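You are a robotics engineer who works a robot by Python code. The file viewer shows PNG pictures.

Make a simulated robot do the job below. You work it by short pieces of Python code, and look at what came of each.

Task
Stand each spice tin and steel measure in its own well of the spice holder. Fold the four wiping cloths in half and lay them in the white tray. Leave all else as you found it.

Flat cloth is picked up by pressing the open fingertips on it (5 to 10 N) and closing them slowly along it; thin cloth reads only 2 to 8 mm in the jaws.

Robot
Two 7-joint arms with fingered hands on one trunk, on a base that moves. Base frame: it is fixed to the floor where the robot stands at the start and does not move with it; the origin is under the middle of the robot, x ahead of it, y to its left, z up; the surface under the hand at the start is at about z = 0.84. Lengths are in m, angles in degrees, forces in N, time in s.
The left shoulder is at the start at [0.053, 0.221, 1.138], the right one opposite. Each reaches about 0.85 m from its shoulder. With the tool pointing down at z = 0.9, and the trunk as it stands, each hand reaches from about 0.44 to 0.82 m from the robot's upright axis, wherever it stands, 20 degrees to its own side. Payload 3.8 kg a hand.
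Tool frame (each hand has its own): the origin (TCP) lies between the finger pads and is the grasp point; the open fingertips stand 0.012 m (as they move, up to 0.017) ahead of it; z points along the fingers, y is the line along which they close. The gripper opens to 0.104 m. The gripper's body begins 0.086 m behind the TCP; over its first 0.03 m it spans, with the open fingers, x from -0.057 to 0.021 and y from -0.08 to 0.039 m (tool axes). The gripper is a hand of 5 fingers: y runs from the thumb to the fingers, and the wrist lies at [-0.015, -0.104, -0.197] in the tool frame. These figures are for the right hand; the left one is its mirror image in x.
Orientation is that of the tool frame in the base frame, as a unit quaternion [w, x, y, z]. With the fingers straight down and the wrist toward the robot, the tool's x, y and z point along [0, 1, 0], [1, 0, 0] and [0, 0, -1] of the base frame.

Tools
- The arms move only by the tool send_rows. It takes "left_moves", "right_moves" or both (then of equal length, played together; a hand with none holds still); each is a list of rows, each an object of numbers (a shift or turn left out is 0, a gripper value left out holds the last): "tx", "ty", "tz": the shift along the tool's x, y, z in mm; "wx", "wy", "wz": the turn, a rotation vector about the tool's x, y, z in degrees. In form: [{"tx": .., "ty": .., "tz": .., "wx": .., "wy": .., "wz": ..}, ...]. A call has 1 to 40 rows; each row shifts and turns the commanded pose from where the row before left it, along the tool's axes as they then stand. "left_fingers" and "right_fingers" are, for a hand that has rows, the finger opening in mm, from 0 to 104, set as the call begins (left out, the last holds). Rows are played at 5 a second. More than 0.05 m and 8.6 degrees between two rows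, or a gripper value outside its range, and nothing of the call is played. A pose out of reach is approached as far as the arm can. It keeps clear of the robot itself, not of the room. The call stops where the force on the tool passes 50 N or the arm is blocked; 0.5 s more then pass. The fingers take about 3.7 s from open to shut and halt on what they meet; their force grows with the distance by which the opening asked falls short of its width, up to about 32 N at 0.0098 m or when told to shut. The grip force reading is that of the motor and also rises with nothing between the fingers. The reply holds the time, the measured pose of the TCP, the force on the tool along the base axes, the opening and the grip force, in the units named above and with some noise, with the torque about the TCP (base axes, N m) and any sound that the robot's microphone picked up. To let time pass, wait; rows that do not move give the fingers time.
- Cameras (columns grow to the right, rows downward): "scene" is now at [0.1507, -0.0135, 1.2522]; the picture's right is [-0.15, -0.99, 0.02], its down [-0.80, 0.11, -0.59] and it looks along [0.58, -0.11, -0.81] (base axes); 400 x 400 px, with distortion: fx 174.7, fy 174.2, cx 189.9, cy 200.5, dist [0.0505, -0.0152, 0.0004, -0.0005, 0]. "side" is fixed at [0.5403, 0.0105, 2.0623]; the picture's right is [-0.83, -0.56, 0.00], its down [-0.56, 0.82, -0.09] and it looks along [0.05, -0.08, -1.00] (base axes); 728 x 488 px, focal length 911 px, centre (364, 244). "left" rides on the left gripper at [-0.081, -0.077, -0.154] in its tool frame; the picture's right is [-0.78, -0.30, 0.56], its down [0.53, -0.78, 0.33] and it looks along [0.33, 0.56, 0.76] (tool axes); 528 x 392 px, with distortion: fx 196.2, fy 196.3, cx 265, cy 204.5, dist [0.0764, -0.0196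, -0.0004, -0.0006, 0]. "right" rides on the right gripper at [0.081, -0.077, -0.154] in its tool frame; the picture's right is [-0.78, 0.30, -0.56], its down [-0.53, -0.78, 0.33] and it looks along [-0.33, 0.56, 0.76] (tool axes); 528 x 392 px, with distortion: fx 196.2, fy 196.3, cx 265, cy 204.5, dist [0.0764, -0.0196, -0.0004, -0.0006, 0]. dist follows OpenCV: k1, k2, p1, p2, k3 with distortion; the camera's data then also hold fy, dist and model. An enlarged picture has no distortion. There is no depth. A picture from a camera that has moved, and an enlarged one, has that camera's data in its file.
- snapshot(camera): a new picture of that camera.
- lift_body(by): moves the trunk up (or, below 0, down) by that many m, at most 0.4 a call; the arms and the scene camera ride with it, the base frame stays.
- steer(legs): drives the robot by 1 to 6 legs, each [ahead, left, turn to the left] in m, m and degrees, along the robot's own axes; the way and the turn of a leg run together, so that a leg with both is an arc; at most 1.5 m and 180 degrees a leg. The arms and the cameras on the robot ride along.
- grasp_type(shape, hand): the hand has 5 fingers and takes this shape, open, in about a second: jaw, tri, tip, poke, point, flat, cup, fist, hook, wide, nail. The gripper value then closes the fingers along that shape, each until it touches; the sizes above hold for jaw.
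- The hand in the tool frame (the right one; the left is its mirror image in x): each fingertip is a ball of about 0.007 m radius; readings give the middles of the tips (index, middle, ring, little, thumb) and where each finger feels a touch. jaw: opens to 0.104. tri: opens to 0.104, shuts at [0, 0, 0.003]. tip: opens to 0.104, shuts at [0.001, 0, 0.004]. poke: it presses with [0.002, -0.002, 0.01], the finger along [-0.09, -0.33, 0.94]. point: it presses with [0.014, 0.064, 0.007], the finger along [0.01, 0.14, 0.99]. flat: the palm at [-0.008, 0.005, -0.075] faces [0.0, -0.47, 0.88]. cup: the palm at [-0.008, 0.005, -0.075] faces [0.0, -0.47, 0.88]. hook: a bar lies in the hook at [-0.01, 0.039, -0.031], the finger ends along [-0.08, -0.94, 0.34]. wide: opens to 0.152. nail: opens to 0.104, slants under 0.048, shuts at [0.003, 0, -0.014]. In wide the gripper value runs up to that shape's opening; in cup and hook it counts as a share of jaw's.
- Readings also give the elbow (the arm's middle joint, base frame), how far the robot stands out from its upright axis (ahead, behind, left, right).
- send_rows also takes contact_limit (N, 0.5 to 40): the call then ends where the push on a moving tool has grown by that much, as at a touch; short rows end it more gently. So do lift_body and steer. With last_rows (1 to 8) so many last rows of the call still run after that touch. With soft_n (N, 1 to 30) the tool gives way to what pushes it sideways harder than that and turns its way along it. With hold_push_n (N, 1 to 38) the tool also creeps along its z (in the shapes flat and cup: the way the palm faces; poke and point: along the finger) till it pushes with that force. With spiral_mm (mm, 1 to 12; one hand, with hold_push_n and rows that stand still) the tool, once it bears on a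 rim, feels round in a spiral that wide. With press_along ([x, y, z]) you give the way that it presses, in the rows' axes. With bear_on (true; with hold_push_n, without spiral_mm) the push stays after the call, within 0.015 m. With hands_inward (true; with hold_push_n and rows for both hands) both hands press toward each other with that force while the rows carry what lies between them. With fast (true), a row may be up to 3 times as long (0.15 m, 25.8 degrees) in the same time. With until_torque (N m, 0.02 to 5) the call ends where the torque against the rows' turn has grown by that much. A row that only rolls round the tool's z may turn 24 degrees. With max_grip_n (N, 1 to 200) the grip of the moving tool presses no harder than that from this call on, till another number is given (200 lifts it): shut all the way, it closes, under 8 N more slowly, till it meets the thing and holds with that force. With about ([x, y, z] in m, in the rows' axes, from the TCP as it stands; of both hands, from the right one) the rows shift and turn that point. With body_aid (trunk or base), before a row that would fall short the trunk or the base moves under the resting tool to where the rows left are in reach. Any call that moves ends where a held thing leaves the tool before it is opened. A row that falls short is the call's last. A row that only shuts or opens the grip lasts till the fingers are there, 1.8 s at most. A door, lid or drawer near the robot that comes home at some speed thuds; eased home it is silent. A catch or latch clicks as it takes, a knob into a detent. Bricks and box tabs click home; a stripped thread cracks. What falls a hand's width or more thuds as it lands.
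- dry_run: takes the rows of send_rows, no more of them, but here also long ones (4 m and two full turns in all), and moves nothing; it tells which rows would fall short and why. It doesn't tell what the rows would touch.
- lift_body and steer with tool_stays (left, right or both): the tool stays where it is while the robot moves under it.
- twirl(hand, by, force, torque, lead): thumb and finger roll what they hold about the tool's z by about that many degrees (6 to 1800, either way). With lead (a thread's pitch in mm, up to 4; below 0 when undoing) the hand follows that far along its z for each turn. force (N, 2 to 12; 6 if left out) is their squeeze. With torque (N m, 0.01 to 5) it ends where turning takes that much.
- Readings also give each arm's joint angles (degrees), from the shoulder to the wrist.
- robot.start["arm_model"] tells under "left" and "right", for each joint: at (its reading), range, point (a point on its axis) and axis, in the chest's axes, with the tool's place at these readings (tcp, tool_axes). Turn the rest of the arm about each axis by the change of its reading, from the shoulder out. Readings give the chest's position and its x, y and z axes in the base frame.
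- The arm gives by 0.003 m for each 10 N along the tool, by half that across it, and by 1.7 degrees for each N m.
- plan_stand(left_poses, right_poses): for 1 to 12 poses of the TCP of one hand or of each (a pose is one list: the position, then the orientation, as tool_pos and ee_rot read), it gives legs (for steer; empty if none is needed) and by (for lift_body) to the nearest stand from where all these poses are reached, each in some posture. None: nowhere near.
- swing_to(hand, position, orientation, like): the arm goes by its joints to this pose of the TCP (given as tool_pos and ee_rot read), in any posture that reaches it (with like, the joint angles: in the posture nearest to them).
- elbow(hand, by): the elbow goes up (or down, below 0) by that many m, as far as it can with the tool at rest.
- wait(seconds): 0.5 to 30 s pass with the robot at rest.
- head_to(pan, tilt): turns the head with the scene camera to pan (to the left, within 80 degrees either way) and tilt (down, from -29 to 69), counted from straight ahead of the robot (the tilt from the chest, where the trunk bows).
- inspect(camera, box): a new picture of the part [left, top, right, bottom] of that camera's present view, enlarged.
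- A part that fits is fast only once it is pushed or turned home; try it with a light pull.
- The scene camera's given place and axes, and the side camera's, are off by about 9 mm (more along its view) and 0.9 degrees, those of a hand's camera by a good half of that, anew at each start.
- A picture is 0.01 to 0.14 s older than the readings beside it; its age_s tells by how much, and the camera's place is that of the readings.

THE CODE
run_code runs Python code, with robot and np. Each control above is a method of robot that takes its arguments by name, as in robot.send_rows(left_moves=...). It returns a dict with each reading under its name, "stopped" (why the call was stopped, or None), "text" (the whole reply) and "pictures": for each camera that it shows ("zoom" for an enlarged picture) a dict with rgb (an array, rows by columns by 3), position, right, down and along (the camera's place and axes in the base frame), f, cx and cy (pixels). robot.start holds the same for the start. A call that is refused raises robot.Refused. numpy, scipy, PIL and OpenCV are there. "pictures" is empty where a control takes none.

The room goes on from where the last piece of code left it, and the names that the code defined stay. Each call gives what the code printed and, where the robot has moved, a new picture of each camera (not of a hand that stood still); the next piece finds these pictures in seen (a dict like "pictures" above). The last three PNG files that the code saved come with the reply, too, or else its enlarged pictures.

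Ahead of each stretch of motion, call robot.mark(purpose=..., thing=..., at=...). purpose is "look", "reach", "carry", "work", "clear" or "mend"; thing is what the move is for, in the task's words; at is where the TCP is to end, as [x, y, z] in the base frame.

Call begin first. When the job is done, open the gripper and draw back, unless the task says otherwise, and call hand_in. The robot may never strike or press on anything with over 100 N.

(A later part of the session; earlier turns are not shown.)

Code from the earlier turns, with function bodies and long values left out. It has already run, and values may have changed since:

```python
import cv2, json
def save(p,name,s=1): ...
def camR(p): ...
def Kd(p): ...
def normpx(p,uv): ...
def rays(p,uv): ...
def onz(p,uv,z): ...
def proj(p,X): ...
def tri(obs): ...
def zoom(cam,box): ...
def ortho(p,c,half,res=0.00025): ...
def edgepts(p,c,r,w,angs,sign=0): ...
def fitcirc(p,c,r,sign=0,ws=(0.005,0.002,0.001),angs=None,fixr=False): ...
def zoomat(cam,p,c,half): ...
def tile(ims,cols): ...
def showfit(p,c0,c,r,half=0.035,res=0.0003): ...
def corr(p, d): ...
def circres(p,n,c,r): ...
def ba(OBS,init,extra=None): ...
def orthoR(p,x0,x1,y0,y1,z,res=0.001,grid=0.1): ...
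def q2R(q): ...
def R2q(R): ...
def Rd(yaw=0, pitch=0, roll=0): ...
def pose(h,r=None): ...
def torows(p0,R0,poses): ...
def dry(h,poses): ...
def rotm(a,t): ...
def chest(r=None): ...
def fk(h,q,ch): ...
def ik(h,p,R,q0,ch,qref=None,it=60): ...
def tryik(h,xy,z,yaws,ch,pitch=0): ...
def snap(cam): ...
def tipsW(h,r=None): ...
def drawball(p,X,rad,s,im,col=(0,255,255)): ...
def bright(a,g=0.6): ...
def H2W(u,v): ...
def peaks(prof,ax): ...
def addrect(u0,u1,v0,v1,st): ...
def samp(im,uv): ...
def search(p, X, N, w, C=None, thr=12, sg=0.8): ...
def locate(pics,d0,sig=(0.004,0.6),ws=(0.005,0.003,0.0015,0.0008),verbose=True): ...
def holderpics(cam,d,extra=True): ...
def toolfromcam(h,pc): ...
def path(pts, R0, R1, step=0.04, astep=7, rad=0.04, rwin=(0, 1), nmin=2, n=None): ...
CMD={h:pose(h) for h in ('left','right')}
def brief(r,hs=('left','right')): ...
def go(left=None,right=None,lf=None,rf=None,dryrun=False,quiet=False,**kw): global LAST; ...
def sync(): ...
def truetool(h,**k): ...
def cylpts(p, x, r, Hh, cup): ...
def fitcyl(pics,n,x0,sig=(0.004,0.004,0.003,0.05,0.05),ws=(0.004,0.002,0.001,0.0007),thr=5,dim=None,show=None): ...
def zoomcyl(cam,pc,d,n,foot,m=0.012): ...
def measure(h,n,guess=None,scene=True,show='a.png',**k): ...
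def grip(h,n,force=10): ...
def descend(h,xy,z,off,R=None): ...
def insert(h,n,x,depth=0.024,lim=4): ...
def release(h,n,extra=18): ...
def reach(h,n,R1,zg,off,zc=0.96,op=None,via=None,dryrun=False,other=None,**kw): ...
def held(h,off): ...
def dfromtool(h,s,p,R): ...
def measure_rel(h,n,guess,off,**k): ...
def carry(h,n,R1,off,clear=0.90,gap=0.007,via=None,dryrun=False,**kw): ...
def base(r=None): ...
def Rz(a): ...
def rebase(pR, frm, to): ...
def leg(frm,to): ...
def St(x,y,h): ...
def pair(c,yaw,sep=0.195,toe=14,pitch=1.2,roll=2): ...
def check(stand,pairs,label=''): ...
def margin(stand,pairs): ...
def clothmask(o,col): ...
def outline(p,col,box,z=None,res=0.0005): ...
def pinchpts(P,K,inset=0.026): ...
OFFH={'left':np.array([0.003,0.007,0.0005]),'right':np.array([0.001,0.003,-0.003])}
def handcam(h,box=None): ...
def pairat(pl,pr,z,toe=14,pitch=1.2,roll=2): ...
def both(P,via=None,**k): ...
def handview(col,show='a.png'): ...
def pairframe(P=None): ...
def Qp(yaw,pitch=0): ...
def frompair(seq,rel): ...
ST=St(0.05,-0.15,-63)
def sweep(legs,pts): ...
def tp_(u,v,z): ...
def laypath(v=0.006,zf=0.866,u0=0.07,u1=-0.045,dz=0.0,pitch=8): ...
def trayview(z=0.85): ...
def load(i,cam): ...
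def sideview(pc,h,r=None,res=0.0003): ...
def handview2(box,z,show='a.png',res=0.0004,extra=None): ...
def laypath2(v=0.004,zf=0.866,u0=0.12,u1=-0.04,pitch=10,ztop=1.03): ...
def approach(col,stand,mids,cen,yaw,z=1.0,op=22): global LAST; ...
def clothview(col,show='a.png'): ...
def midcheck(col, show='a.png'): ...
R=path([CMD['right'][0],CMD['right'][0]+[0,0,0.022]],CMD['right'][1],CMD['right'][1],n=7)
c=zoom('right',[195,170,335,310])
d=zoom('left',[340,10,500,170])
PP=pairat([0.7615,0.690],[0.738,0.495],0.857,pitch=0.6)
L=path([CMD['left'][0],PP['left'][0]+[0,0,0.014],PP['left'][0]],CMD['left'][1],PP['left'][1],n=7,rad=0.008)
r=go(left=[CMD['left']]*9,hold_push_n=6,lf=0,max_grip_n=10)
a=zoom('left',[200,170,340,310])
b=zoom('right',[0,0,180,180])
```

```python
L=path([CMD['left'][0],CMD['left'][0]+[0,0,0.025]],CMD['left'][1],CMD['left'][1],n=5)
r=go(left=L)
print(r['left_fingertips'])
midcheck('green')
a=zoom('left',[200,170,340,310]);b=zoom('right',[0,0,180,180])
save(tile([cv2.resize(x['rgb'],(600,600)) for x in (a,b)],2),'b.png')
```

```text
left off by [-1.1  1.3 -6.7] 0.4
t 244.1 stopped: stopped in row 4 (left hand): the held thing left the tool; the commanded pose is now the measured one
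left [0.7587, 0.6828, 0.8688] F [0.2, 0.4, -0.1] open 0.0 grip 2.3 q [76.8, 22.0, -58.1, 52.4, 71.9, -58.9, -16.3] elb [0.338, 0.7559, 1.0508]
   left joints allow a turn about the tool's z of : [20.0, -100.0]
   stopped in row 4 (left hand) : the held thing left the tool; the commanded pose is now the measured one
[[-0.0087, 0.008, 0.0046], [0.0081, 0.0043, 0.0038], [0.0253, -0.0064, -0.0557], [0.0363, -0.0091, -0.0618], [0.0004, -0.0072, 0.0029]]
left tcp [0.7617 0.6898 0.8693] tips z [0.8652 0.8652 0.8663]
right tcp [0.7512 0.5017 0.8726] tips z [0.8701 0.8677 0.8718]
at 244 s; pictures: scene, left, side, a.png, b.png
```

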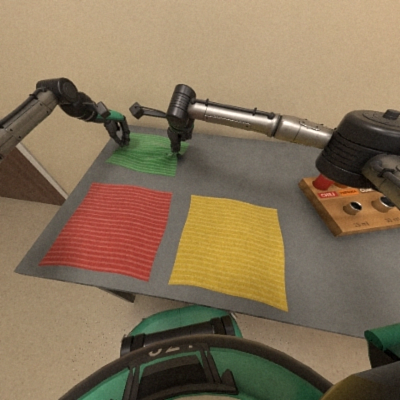

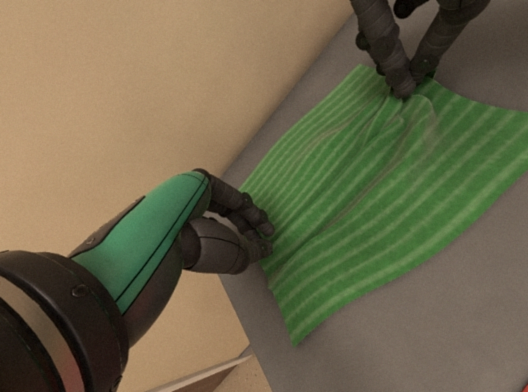

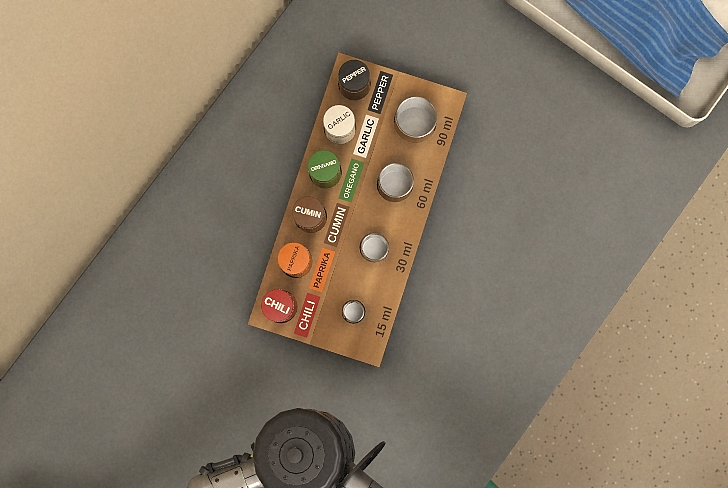

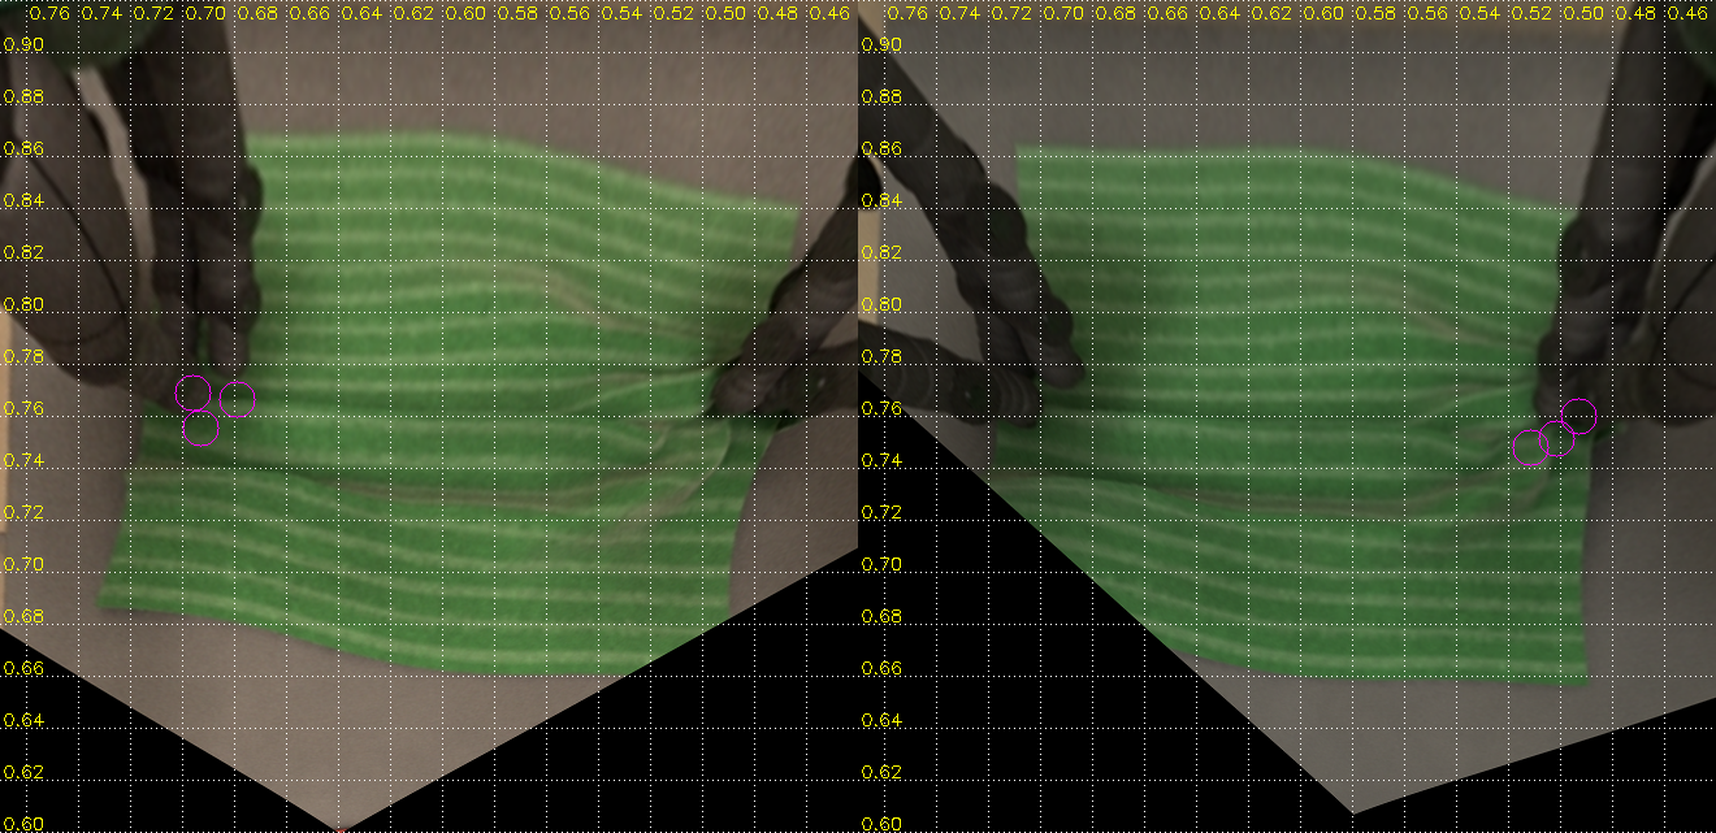

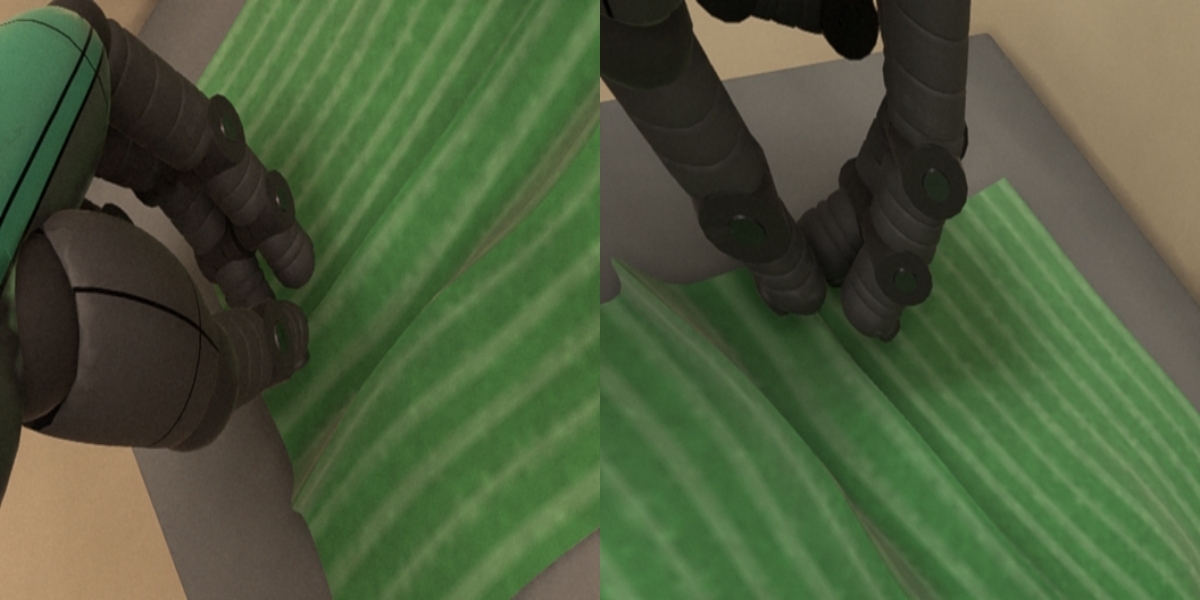

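```python
robot.mark(purpose='mend',thing='green wiping cloth',at=[0.72,0.686,0.853])
PP=pairat([0.749,0.688],[0.726,0.493],0.856,pitch=1.8)
L=path([CMD['left'][0],CMD['left'][0]+[-0.003,0,0.016],PP['left'][0]+[0,0,0.026],PP['left'][0]],CMD['left'][1],PP['left'][1],n=13,rad=0.008)
r=go(left=L,lf=60)
r=go(left=[CMD['left']]*4,hold_push_n=7)
print(r['left_fingertips'])
p,R_=CMD['left']
r=go(left=[(p+np.array([-0.029,-0.002,0])*k/9,R_) for k in range(1,10)],lf=104,hold_push_n=7)
print(r['left_fingertips'])
midcheck('green')
a=zoom('left',[180,150,360,330]);b=zoom('right',[0,0,200,200])
save(tile([cv2.resize(x['rgb'],(600,600)) for x in (a,b)],2),'b.png')
```

```text
t 247.0 stopped: None
left [0.7462, 0.681, 0.8556] F [0.0, 0.0, 0.4] open 0.0585 grip 0.0 q [73.3, 25.4, -57.9, 59.2, 69.9, -57.2, -12.9] elb [0.3221, 0.7691, 1.037]
   left joints allow a turn about the tool's z of : [30.0, -100.0]
left off by [ 0.5 -0.7 -3.1] 0.4
t 248.2 stopped: None
left [0.7465, 0.6803, 0.8524] F [0.1, 0.4, 6.9] open 0.0592 grip 0.2 q [73.2, 24.9, -58.0, 58.4, 69.7, -57.0, -13.2] elb [0.3241, 0.767, 1.037]
   left_mean force : [0.12, 0.16, 4.33]
   right_mean force : [-0.53, 0.43, -0.33]
   left joints allow a turn about the tool's z of : [30.0, -100.0]
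[[-0.009, 0.0371, 0.005], [0.0095, 0.0371, 0.0036], [0.025, -0.0068, -0.0551], [0.0363, -0.0091, -0.0618], [0.0008, -0.0383, 0.0032]]
left off by [ 1.2  1.5 -1.5] 0.5
t 250.6 stopped: None
left [0.7187, 0.6798, 0.8509] F [3.7, 2.0, 8.6] open 0.0983 grip 0.1 q [69.9, 30.8, -57.8, 69.2, 68.2, -57.9, -8.3] elb [0.3001, 0.7891, 1.028]
   left joints allow a turn about the tool's z of : [40.0, -120.0]
[[-0.0085, 0.0572, 0.0031], [0.0097, 0.0585, 0.0046], [0.025, -0.0068, -0.0551], [0.0363, -0.0091, -0.0618], [0.0027, -0.0544, 0.0035]]
left tcp [0.7217 0.6868 0.8514] tips z [0.8497 0.8477 0.8468]
right tcp [0.7508 0.5015 0.8729] tips z [0.8704 0.868  0.8721]
at 251 s; pictures: scene, left, side, a.png, b.png
```

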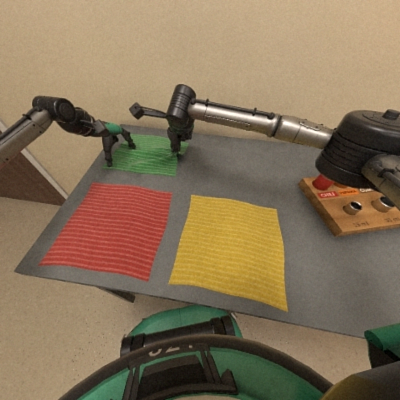

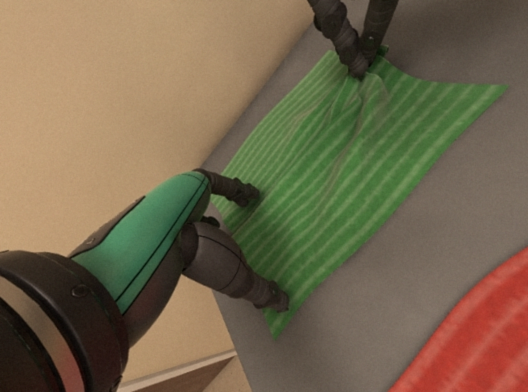

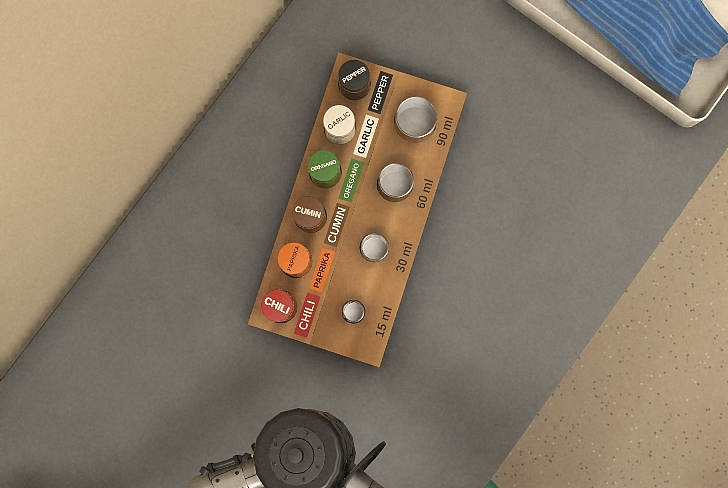

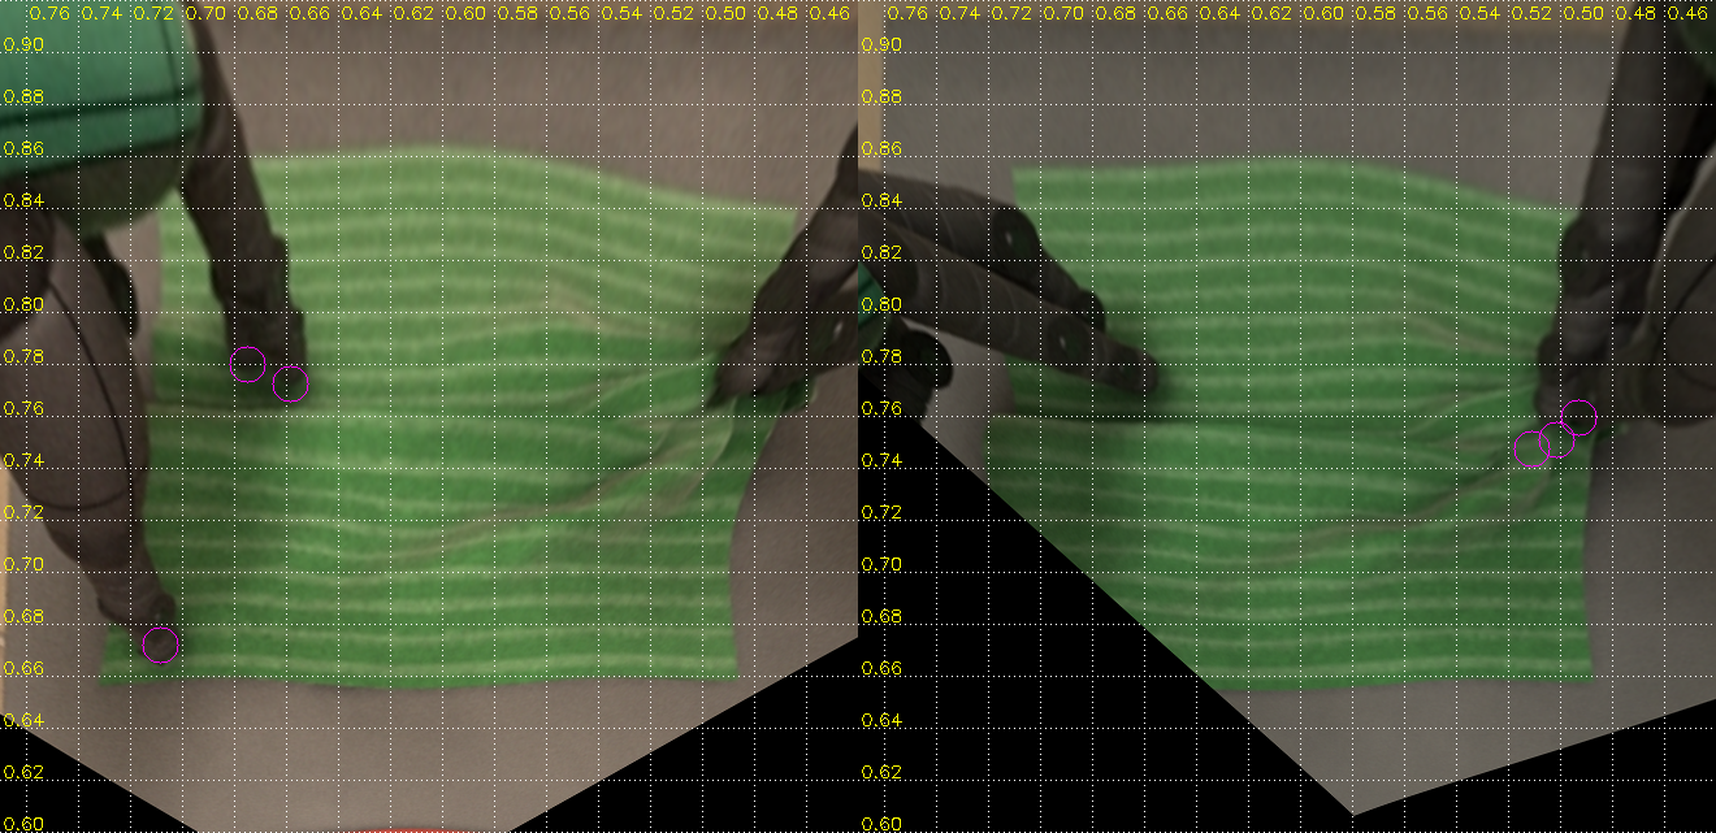

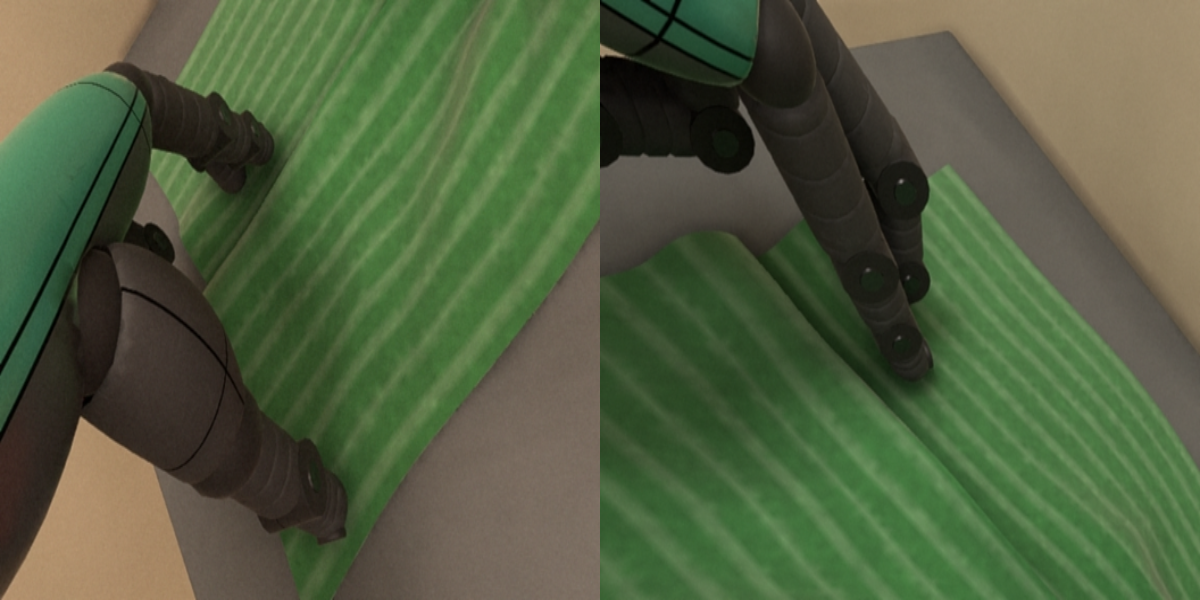

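```python
robot.mark(purpose='mend',thing='green wiping cloth',at=[0.762,0.691,0.853])
PP=pairat([0.762,0.691],[0.739,0.496],0.856,pitch=1.5)
L=path([CMD['left'][0],CMD['left'][0]+[0,0,0.016]],CMD['left'][1],CMD['left'][1],n=3)
r=go(left=L,quiet=True)
L=path([CMD['left'][0],CMD['left'][0]+[0.008,0,0.014],PP['left'][0]+[0,0,0.026],PP['left'][0]],CMD['left'][1],PP['left'][1],n=14,rad=0.012)
r=go(left=L,lf=52)
r=go(left=[CMD['left']]*4,hold_push_n=8)
print(r['left_fingertips'])
midcheck('green')
a=zoom('left',[180,150,360,330]);b=zoom('right',[0,0,200,200])
save(tile([cv2.resize(x['rgb'],(600,600)) for x in (a,b)],2),'b.png')
```

```text
left off by [-1.  -0.9 -4.8] 0.6
t 254.8 stopped: None
left [0.759, 0.6838, 0.8554] F [0.1, 0.4, 0.2] open 0.052 grip 0.0 q [74.3, 21.8, -55.9, 52.5, 70.4, -57.3, -17.3] elb [0.3341, 0.7548, 1.0399]
   left joints allow a turn about the tool's z of : [20.0, -100.0]
left off by [ 0.4 -0.4 -2.6] 0.6
t 255.8 stopped: None
left [0.7594, 0.6836, 0.8529] F [0.2, 1.0, 9.0] open 0.052 grip 0.0 q [74.5, 21.1, -56.0, 51.3, 70.2, -57.4, -17.1] elb [0.3361, 0.752, 1.0409]
   left_mean force : [0.13, 0.59, 4.5]
   right_mean force : [-0.51, 0.32, -0.39]
   left joints allow a turn about the tool's z of : [20.0, -100.0]
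[[-0.0091, 0.0343, 0.0049], [0.009, 0.0322, 0.0032], [0.025, -0.0068, -0.0551], [0.0375, -0.0081, -0.0621], [0.0008, -0.0344, 0.0022]]
left tcp [0.7624 0.6906 0.8534] tips z [0.8496 0.8505 0.8504]
right tcp [0.7507 0.5015 0.8729] tips z [0.8704 0.868  0.8721]
at 256 s; pictures: scene, left, side, a.png, b.png
```

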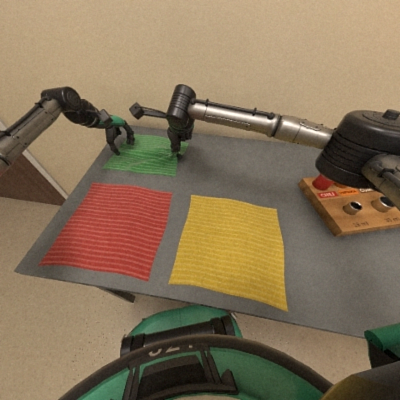

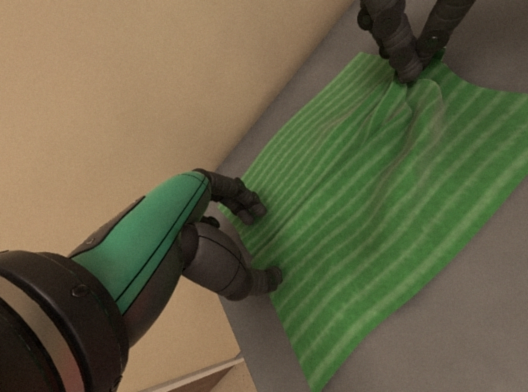

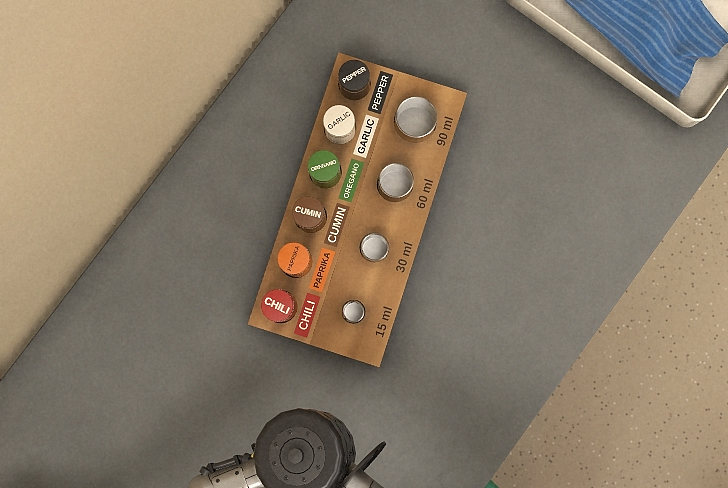

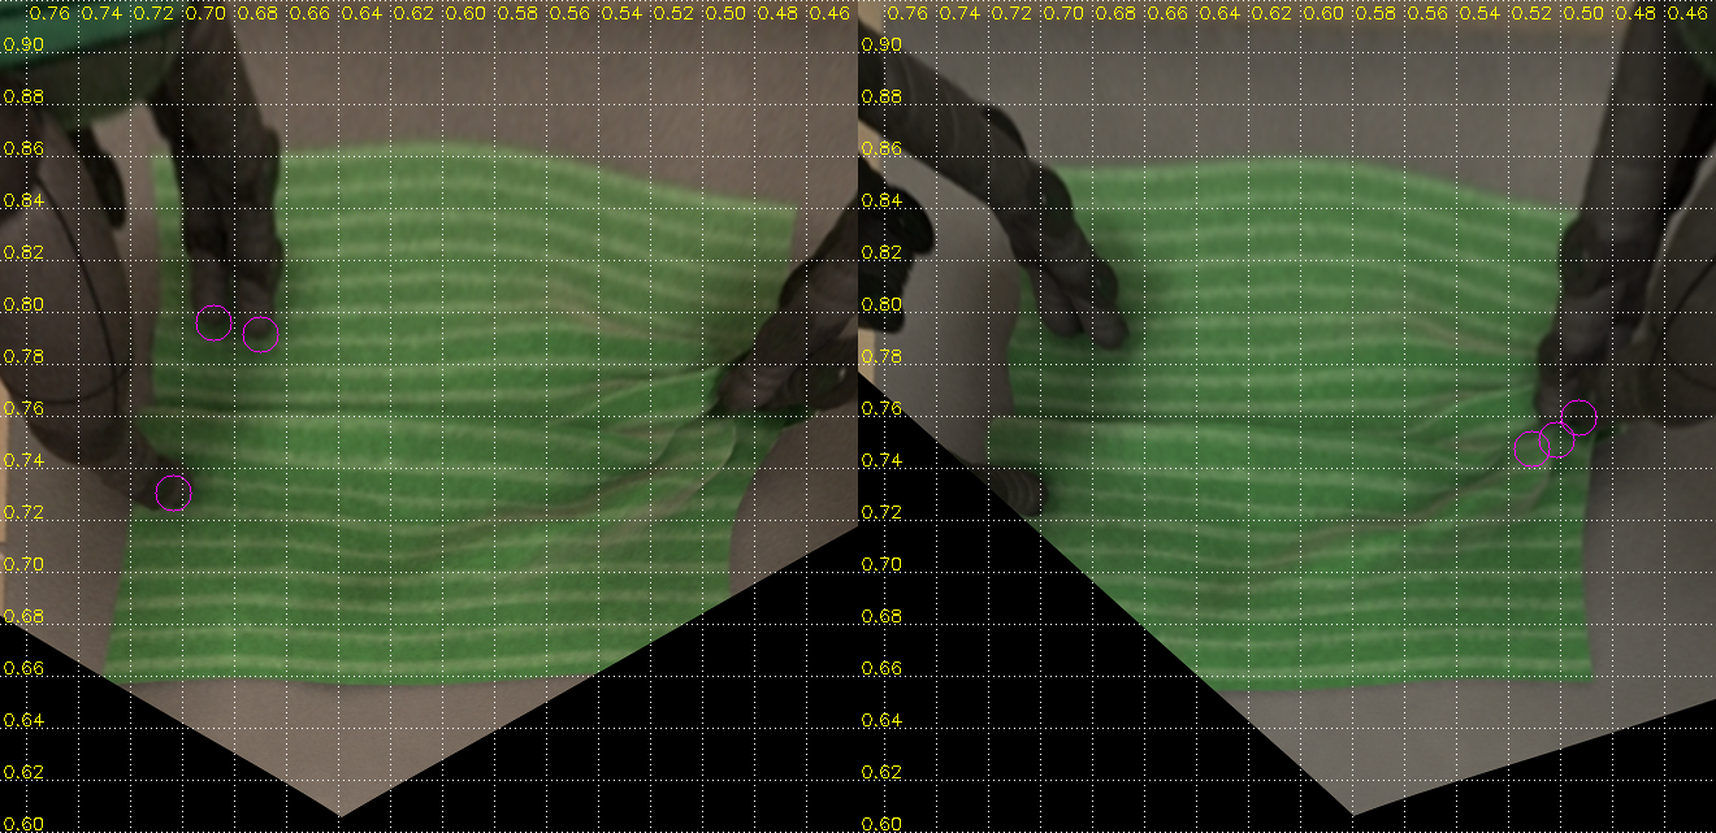

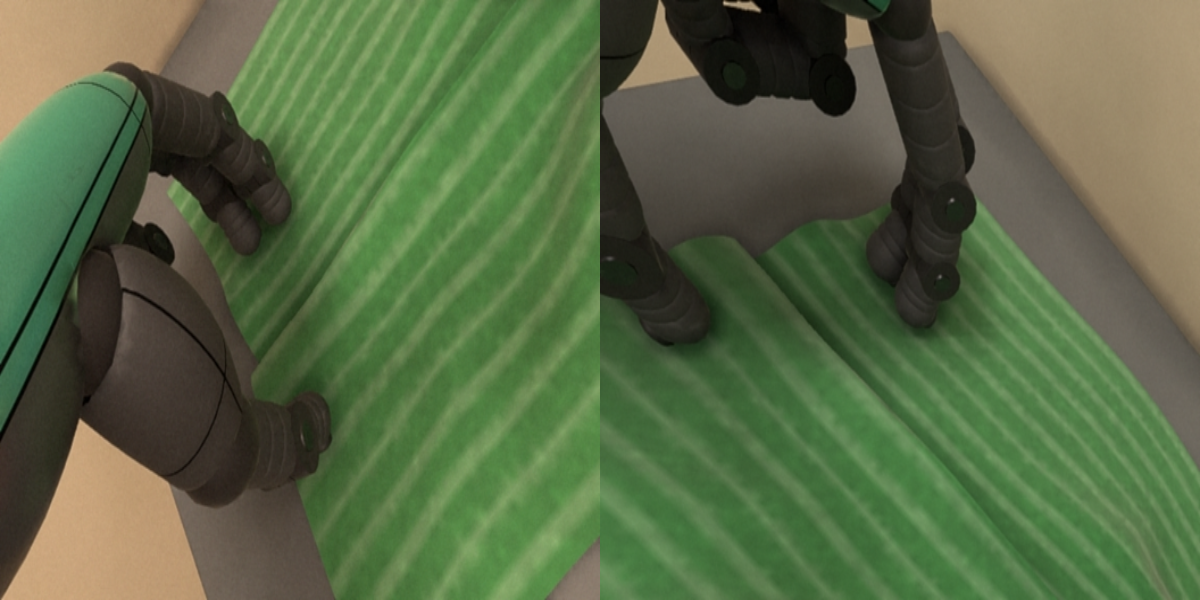

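```python
robot.mark(purpose='work',thing='green wiping cloth',at=[0.762,0.691,0.852])
r=go(left=[CMD['left']]*10,hold_push_n=8,lf=0,max_grip_n=16)
print(r['left_fingertips'])
midcheck('green')
a=zoom('left',[180,150,360,330]);b=zoom('right',[0,0,200,200])
save(tile([cv2.resize(x['rgb'],(600,600)) for x in (a,b)],2),'b.png')
```

```text
t 260.2 stopped: None
left [0.7583, 0.6831, 0.8517] F [-4.2, -0.5, 8.8] open 0.0054 grip 16.3 q [74.2, 21.2, -55.9, 51.5, 70.1, -57.2, -17.1] elb [0.336, 0.7518, 1.0403]
   left_mean force : [-3.52, 0.16, 7.58]
   right_mean force : [-0.77, 0.85, -0.5]
   left joints allow a turn about the tool's z of : [20.0, -100.0]
[[-0.0031, -0.0018, 0.0017], [0.0084, 0.0028, 0.0001], [0.0251, -0.0037, -0.0663], [0.0371, -0.0064, -0.0707], [0.0003, -0.0149, 0.0024]]
left tcp [0.7613 0.6901 0.8522] tips z [0.8506 0.8518 0.8494]
right tcp [0.75   0.5013 0.8737] tips z [0.8708 0.8687 0.8724]
at 260 s; pictures: scene, left, side, a.png, b.png
```

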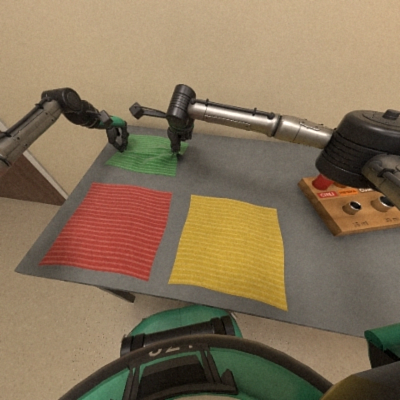

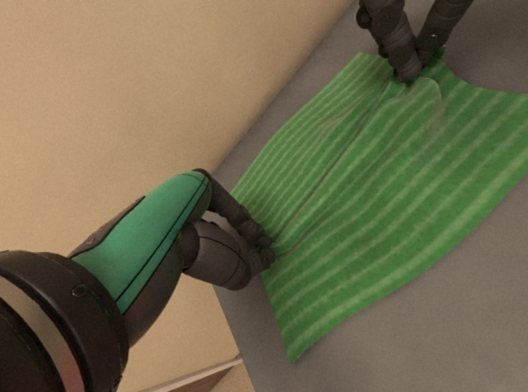

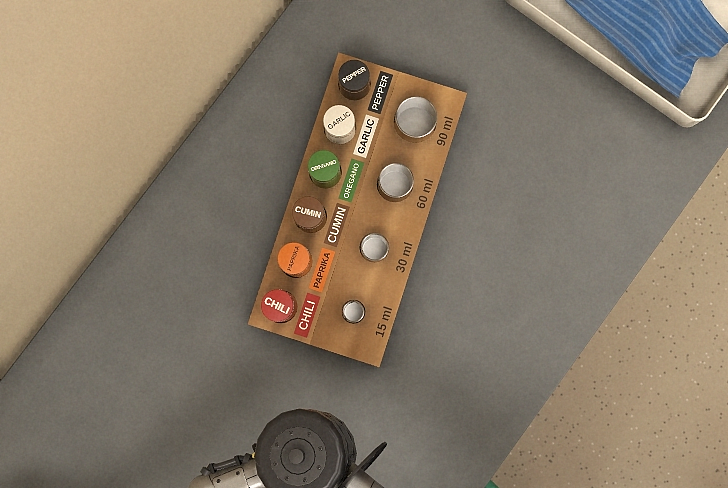

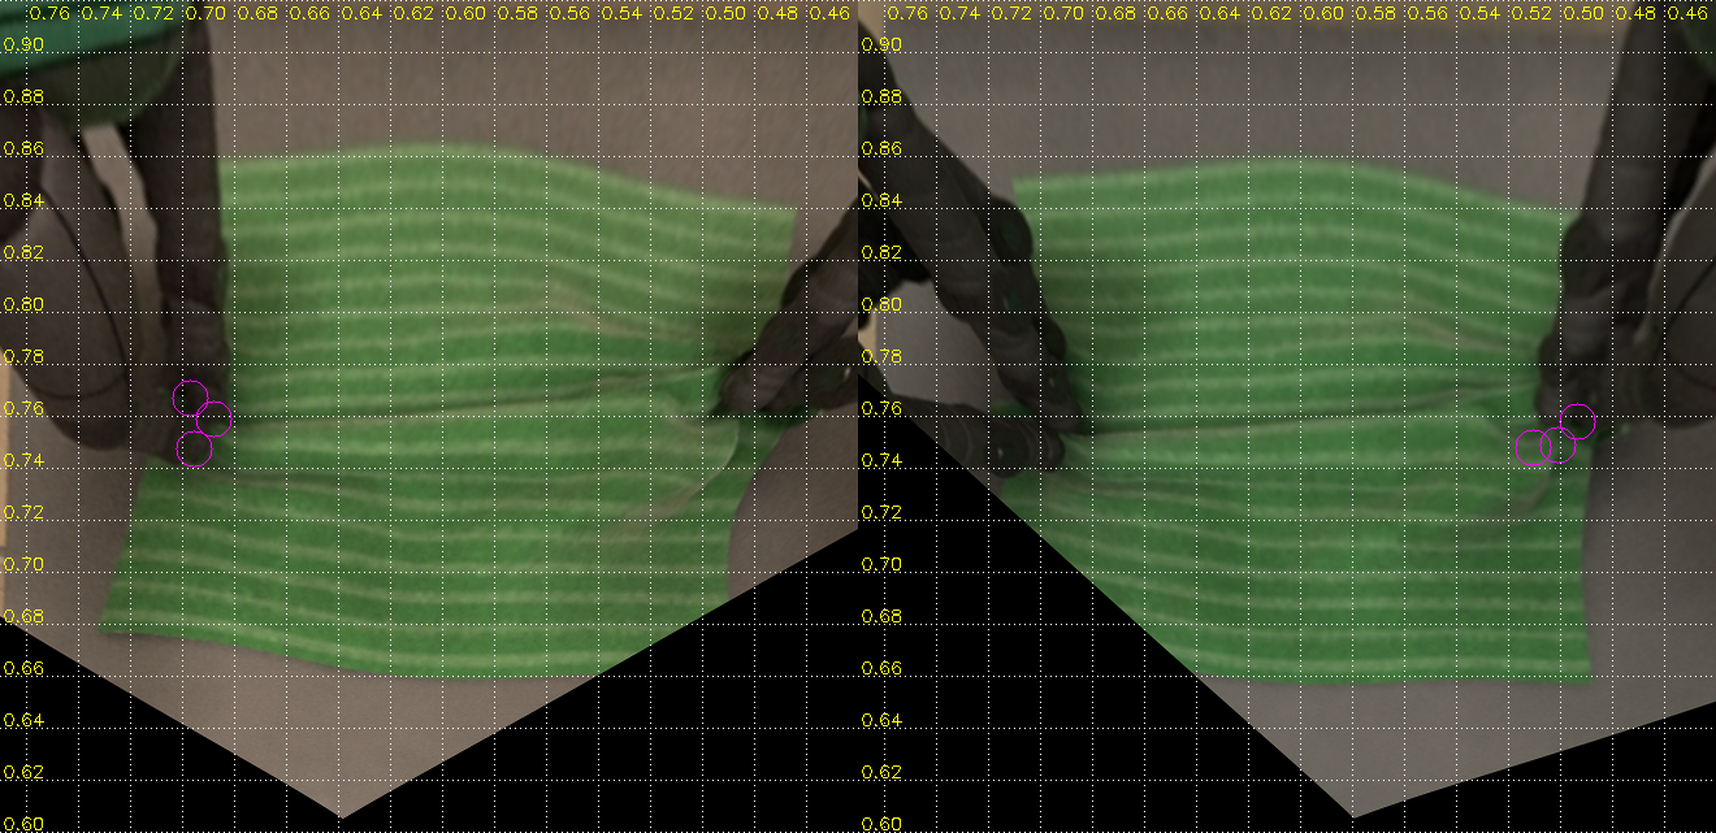

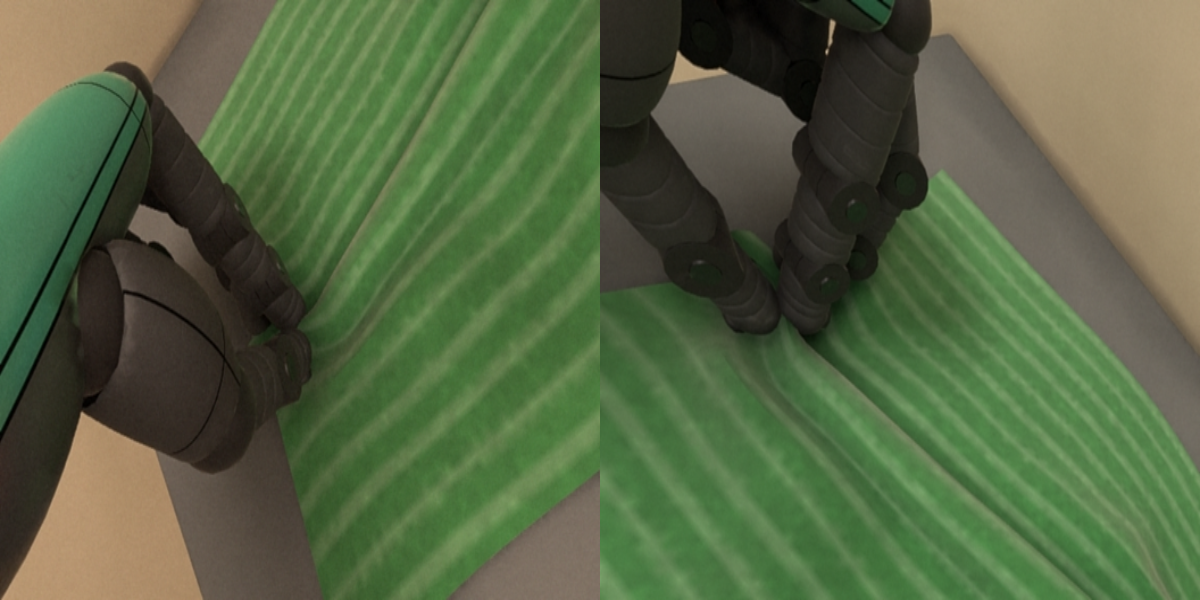

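```python
robot.mark(purpose='carry',thing='green wiping cloth',at=[0.755,0.596,0.93])
pl=CMD['left'][0].copy();pr=CMD['right'][0].copy()
L=path([pl,[pl[0],pl[1],0.925-OFFH['left'][2]]],CMD['left'][1],CMD['left'][1],n=10)
R=[(np.array([pr[0],pr[1],max(pr[2],p[2]+OFFH['left'][2]-OFFH['right'][2])]),CMD['right'][1]) for p,_ in L]
r=go(left=L,right=R)
print(r['left_fingertips'],r['right_fingertips'])
```

```text
left off by [ 0.8  0.4 -4.6] 0.1
t 262.9 stopped: None
left [0.7591, 0.6835, 0.9199] F [0.0, -0.3, 0.0] open 0.0031 grip 16.2 q [79.2, 22.5, -54.1, 55.5, 69.7, -64.4, -13.4] elb [0.339, 0.761, 1.064]
right [0.7498, 0.4987, 0.9285] F [-0.8, 0.5, -0.3] open 0.0 grip 12.6 q [91.0, 25.6, -82.3, 83.0, 48.6, -76.3, 69.5] elb [0.5228, 0.156, 1.1079]
   left joints allow a turn about the tool's z of : [20.0, -100.0]
   right joints allow a turn about the tool's z of : [80.0, -110.0]
[[-0.0028, -0.0012, 0.0029], [0.0098, 0.0005, -0.0001], [0.0251, -0.0037, -0.0663], [0.0371, -0.0064, -0.0707], [0.0007, -0.0132, 0.002]] [[0.0093, -0.0012, 0.0033], [-0.0093, 0.0067, 0.0047], [-0.0258, -0.0044, -0.0649], [-0.0374, -0.006, -0.0698], [-0.0012, -0.0008, 0.0003]]
at 263 s; pictures: scene, right, left, side
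```

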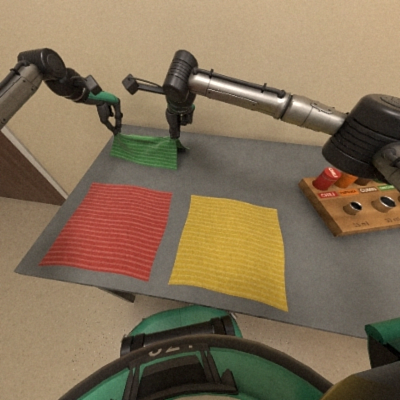

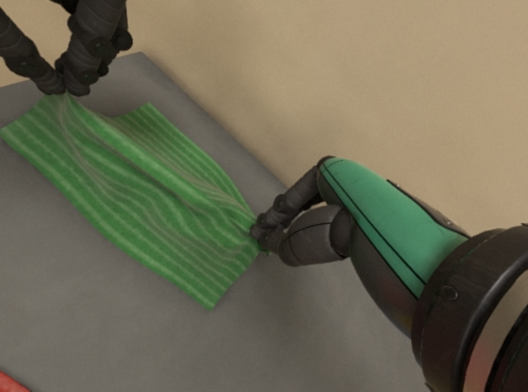

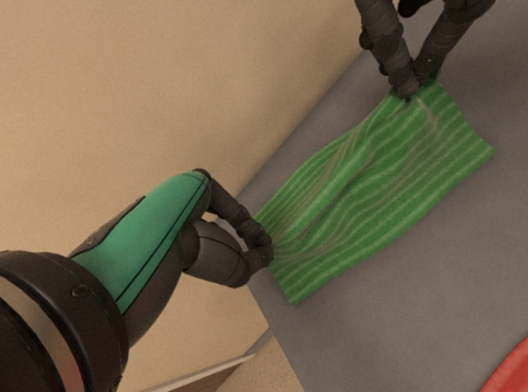

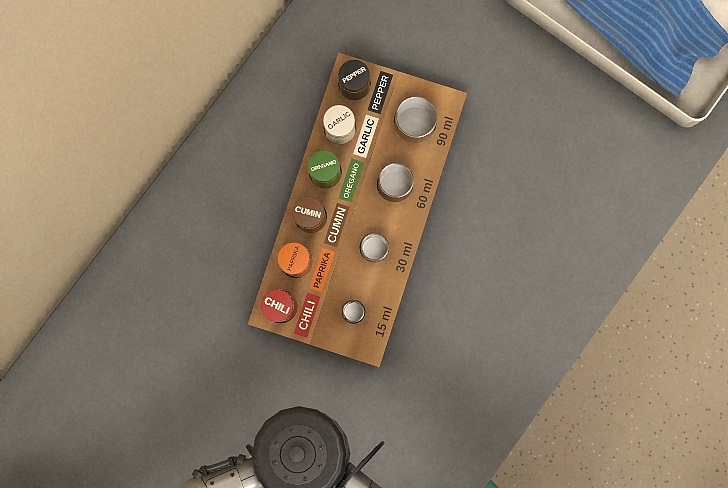

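```python
c0,Q0,REL=pairframe()
print(c0,{h:REL[h][0] for h in REL})
for h in REL: REL[h]=(REL[h][0]*[1,1,0],REL[h][1])
he=rebase((np.array([0.492,-0.60,1.085]),Qp(-92.3)),ST,base());print(he[0],he[1].as_euler('zyx',degrees=True))
s=path([c0,[c0[0],c0[1],1.02],he[0]],Q0,he[1],step=0.025,rad=0.05,rwin=(0.35,1))
PA=frompair(s,REL);go(**PA,dryrun=True)
for mid in (St(0.05,0.06,-22),St(0.05,0.1,-22),St(0.05,0.0,-22)):
    legs=[leg(base(),mid),leg(mid,ST)];sw=sweep(legs,[PA['left'][-1][0],PA['right'][-1][0]]);print(np.round(legs,3),sw[:,3].max(),sw[:,5].max(),sw[:,0].max())
```

```text
[0.7567 0.5964 0.9227] {'left': array([-0.    ,  0.0943, -0.0023]), 'right': array([-0.    , -0.0943,  0.0023])}
[0.6445 0.723  1.085 ] [-13.1   0.   -0. ]
13 rows; ['every row is in reach']
[[ -0.055  -0.322 -38.2  ]
 [  0.145  -0.158 -41.   ]] 0.773 0.669 0.123
[[ -0.057  -0.282 -38.2  ]
 [  0.173  -0.188 -41.   ]] 0.769 0.666 0.121
[[ -0.052  -0.383 -38.2  ]
 [  0.104  -0.113 -41.   ]] 0.777 0.674 0.126
at 263 s; pictures: scene, side
```

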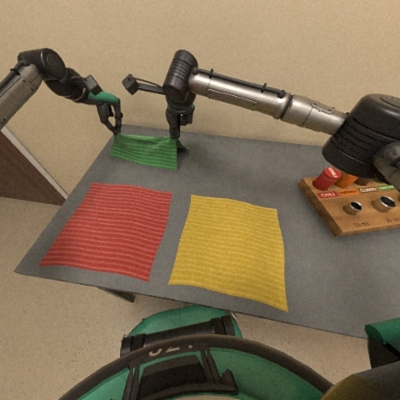

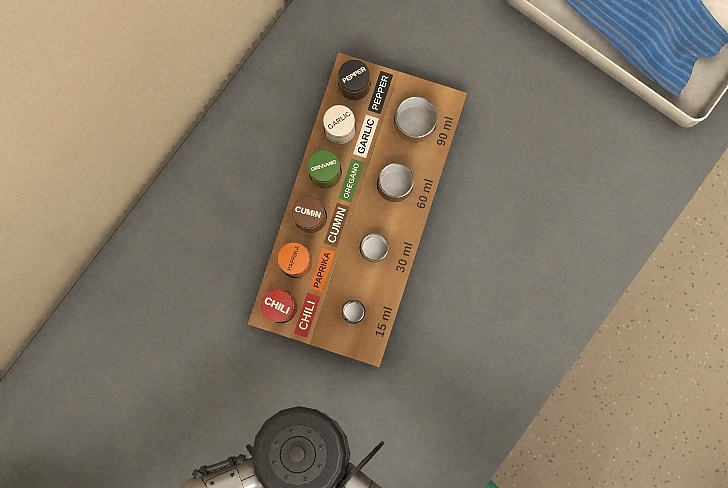

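```python
robot.mark(purpose='carry',thing='green wiping cloth',at=[0.484,-0.52,0.872])
s=path([c0,[c0[0],c0[1],1.02],he[0]],Q0,he[1],step=0.02,rad=0.05,rwin=(0.35,1))
r=go(**frompair(s,REL))
a=zoom('left',[200,0,528,300]);b=zoom('right',[0,0,328,300]);c=zoom('scene',[30,40,190,200])
save(tile([cv2.resize(x['rgb'],(620,580)) for x in (a,b,c)],3),'b.png')
```

```text
t 266.6 stopped: None
left [0.6628, 0.8072, 1.0839] F [0.3, 0.1, 0.2] open 0.0031 grip 16.0 q [90.2, 38.2, -43.9, 59.5, 83.4, -88.7, -29.5] elb [0.2931, 0.825, 1.1261]
right [0.6218, 0.6276, 1.0883] F [-0.6, 0.5, -0.2] open 0.0 grip 12.3 q [107.7, -2.0, -76.3, 72.0, 55.5, -103.0, 84.9] elb [0.4958, 0.2918, 1.193]
   left joints allow a turn about the tool's z of : [30.0, -140.0]
   right joints allow a turn about the tool's z of : [40.0, -130.0]
at 267 s; pictures: scene, right, left, side, b.png
```

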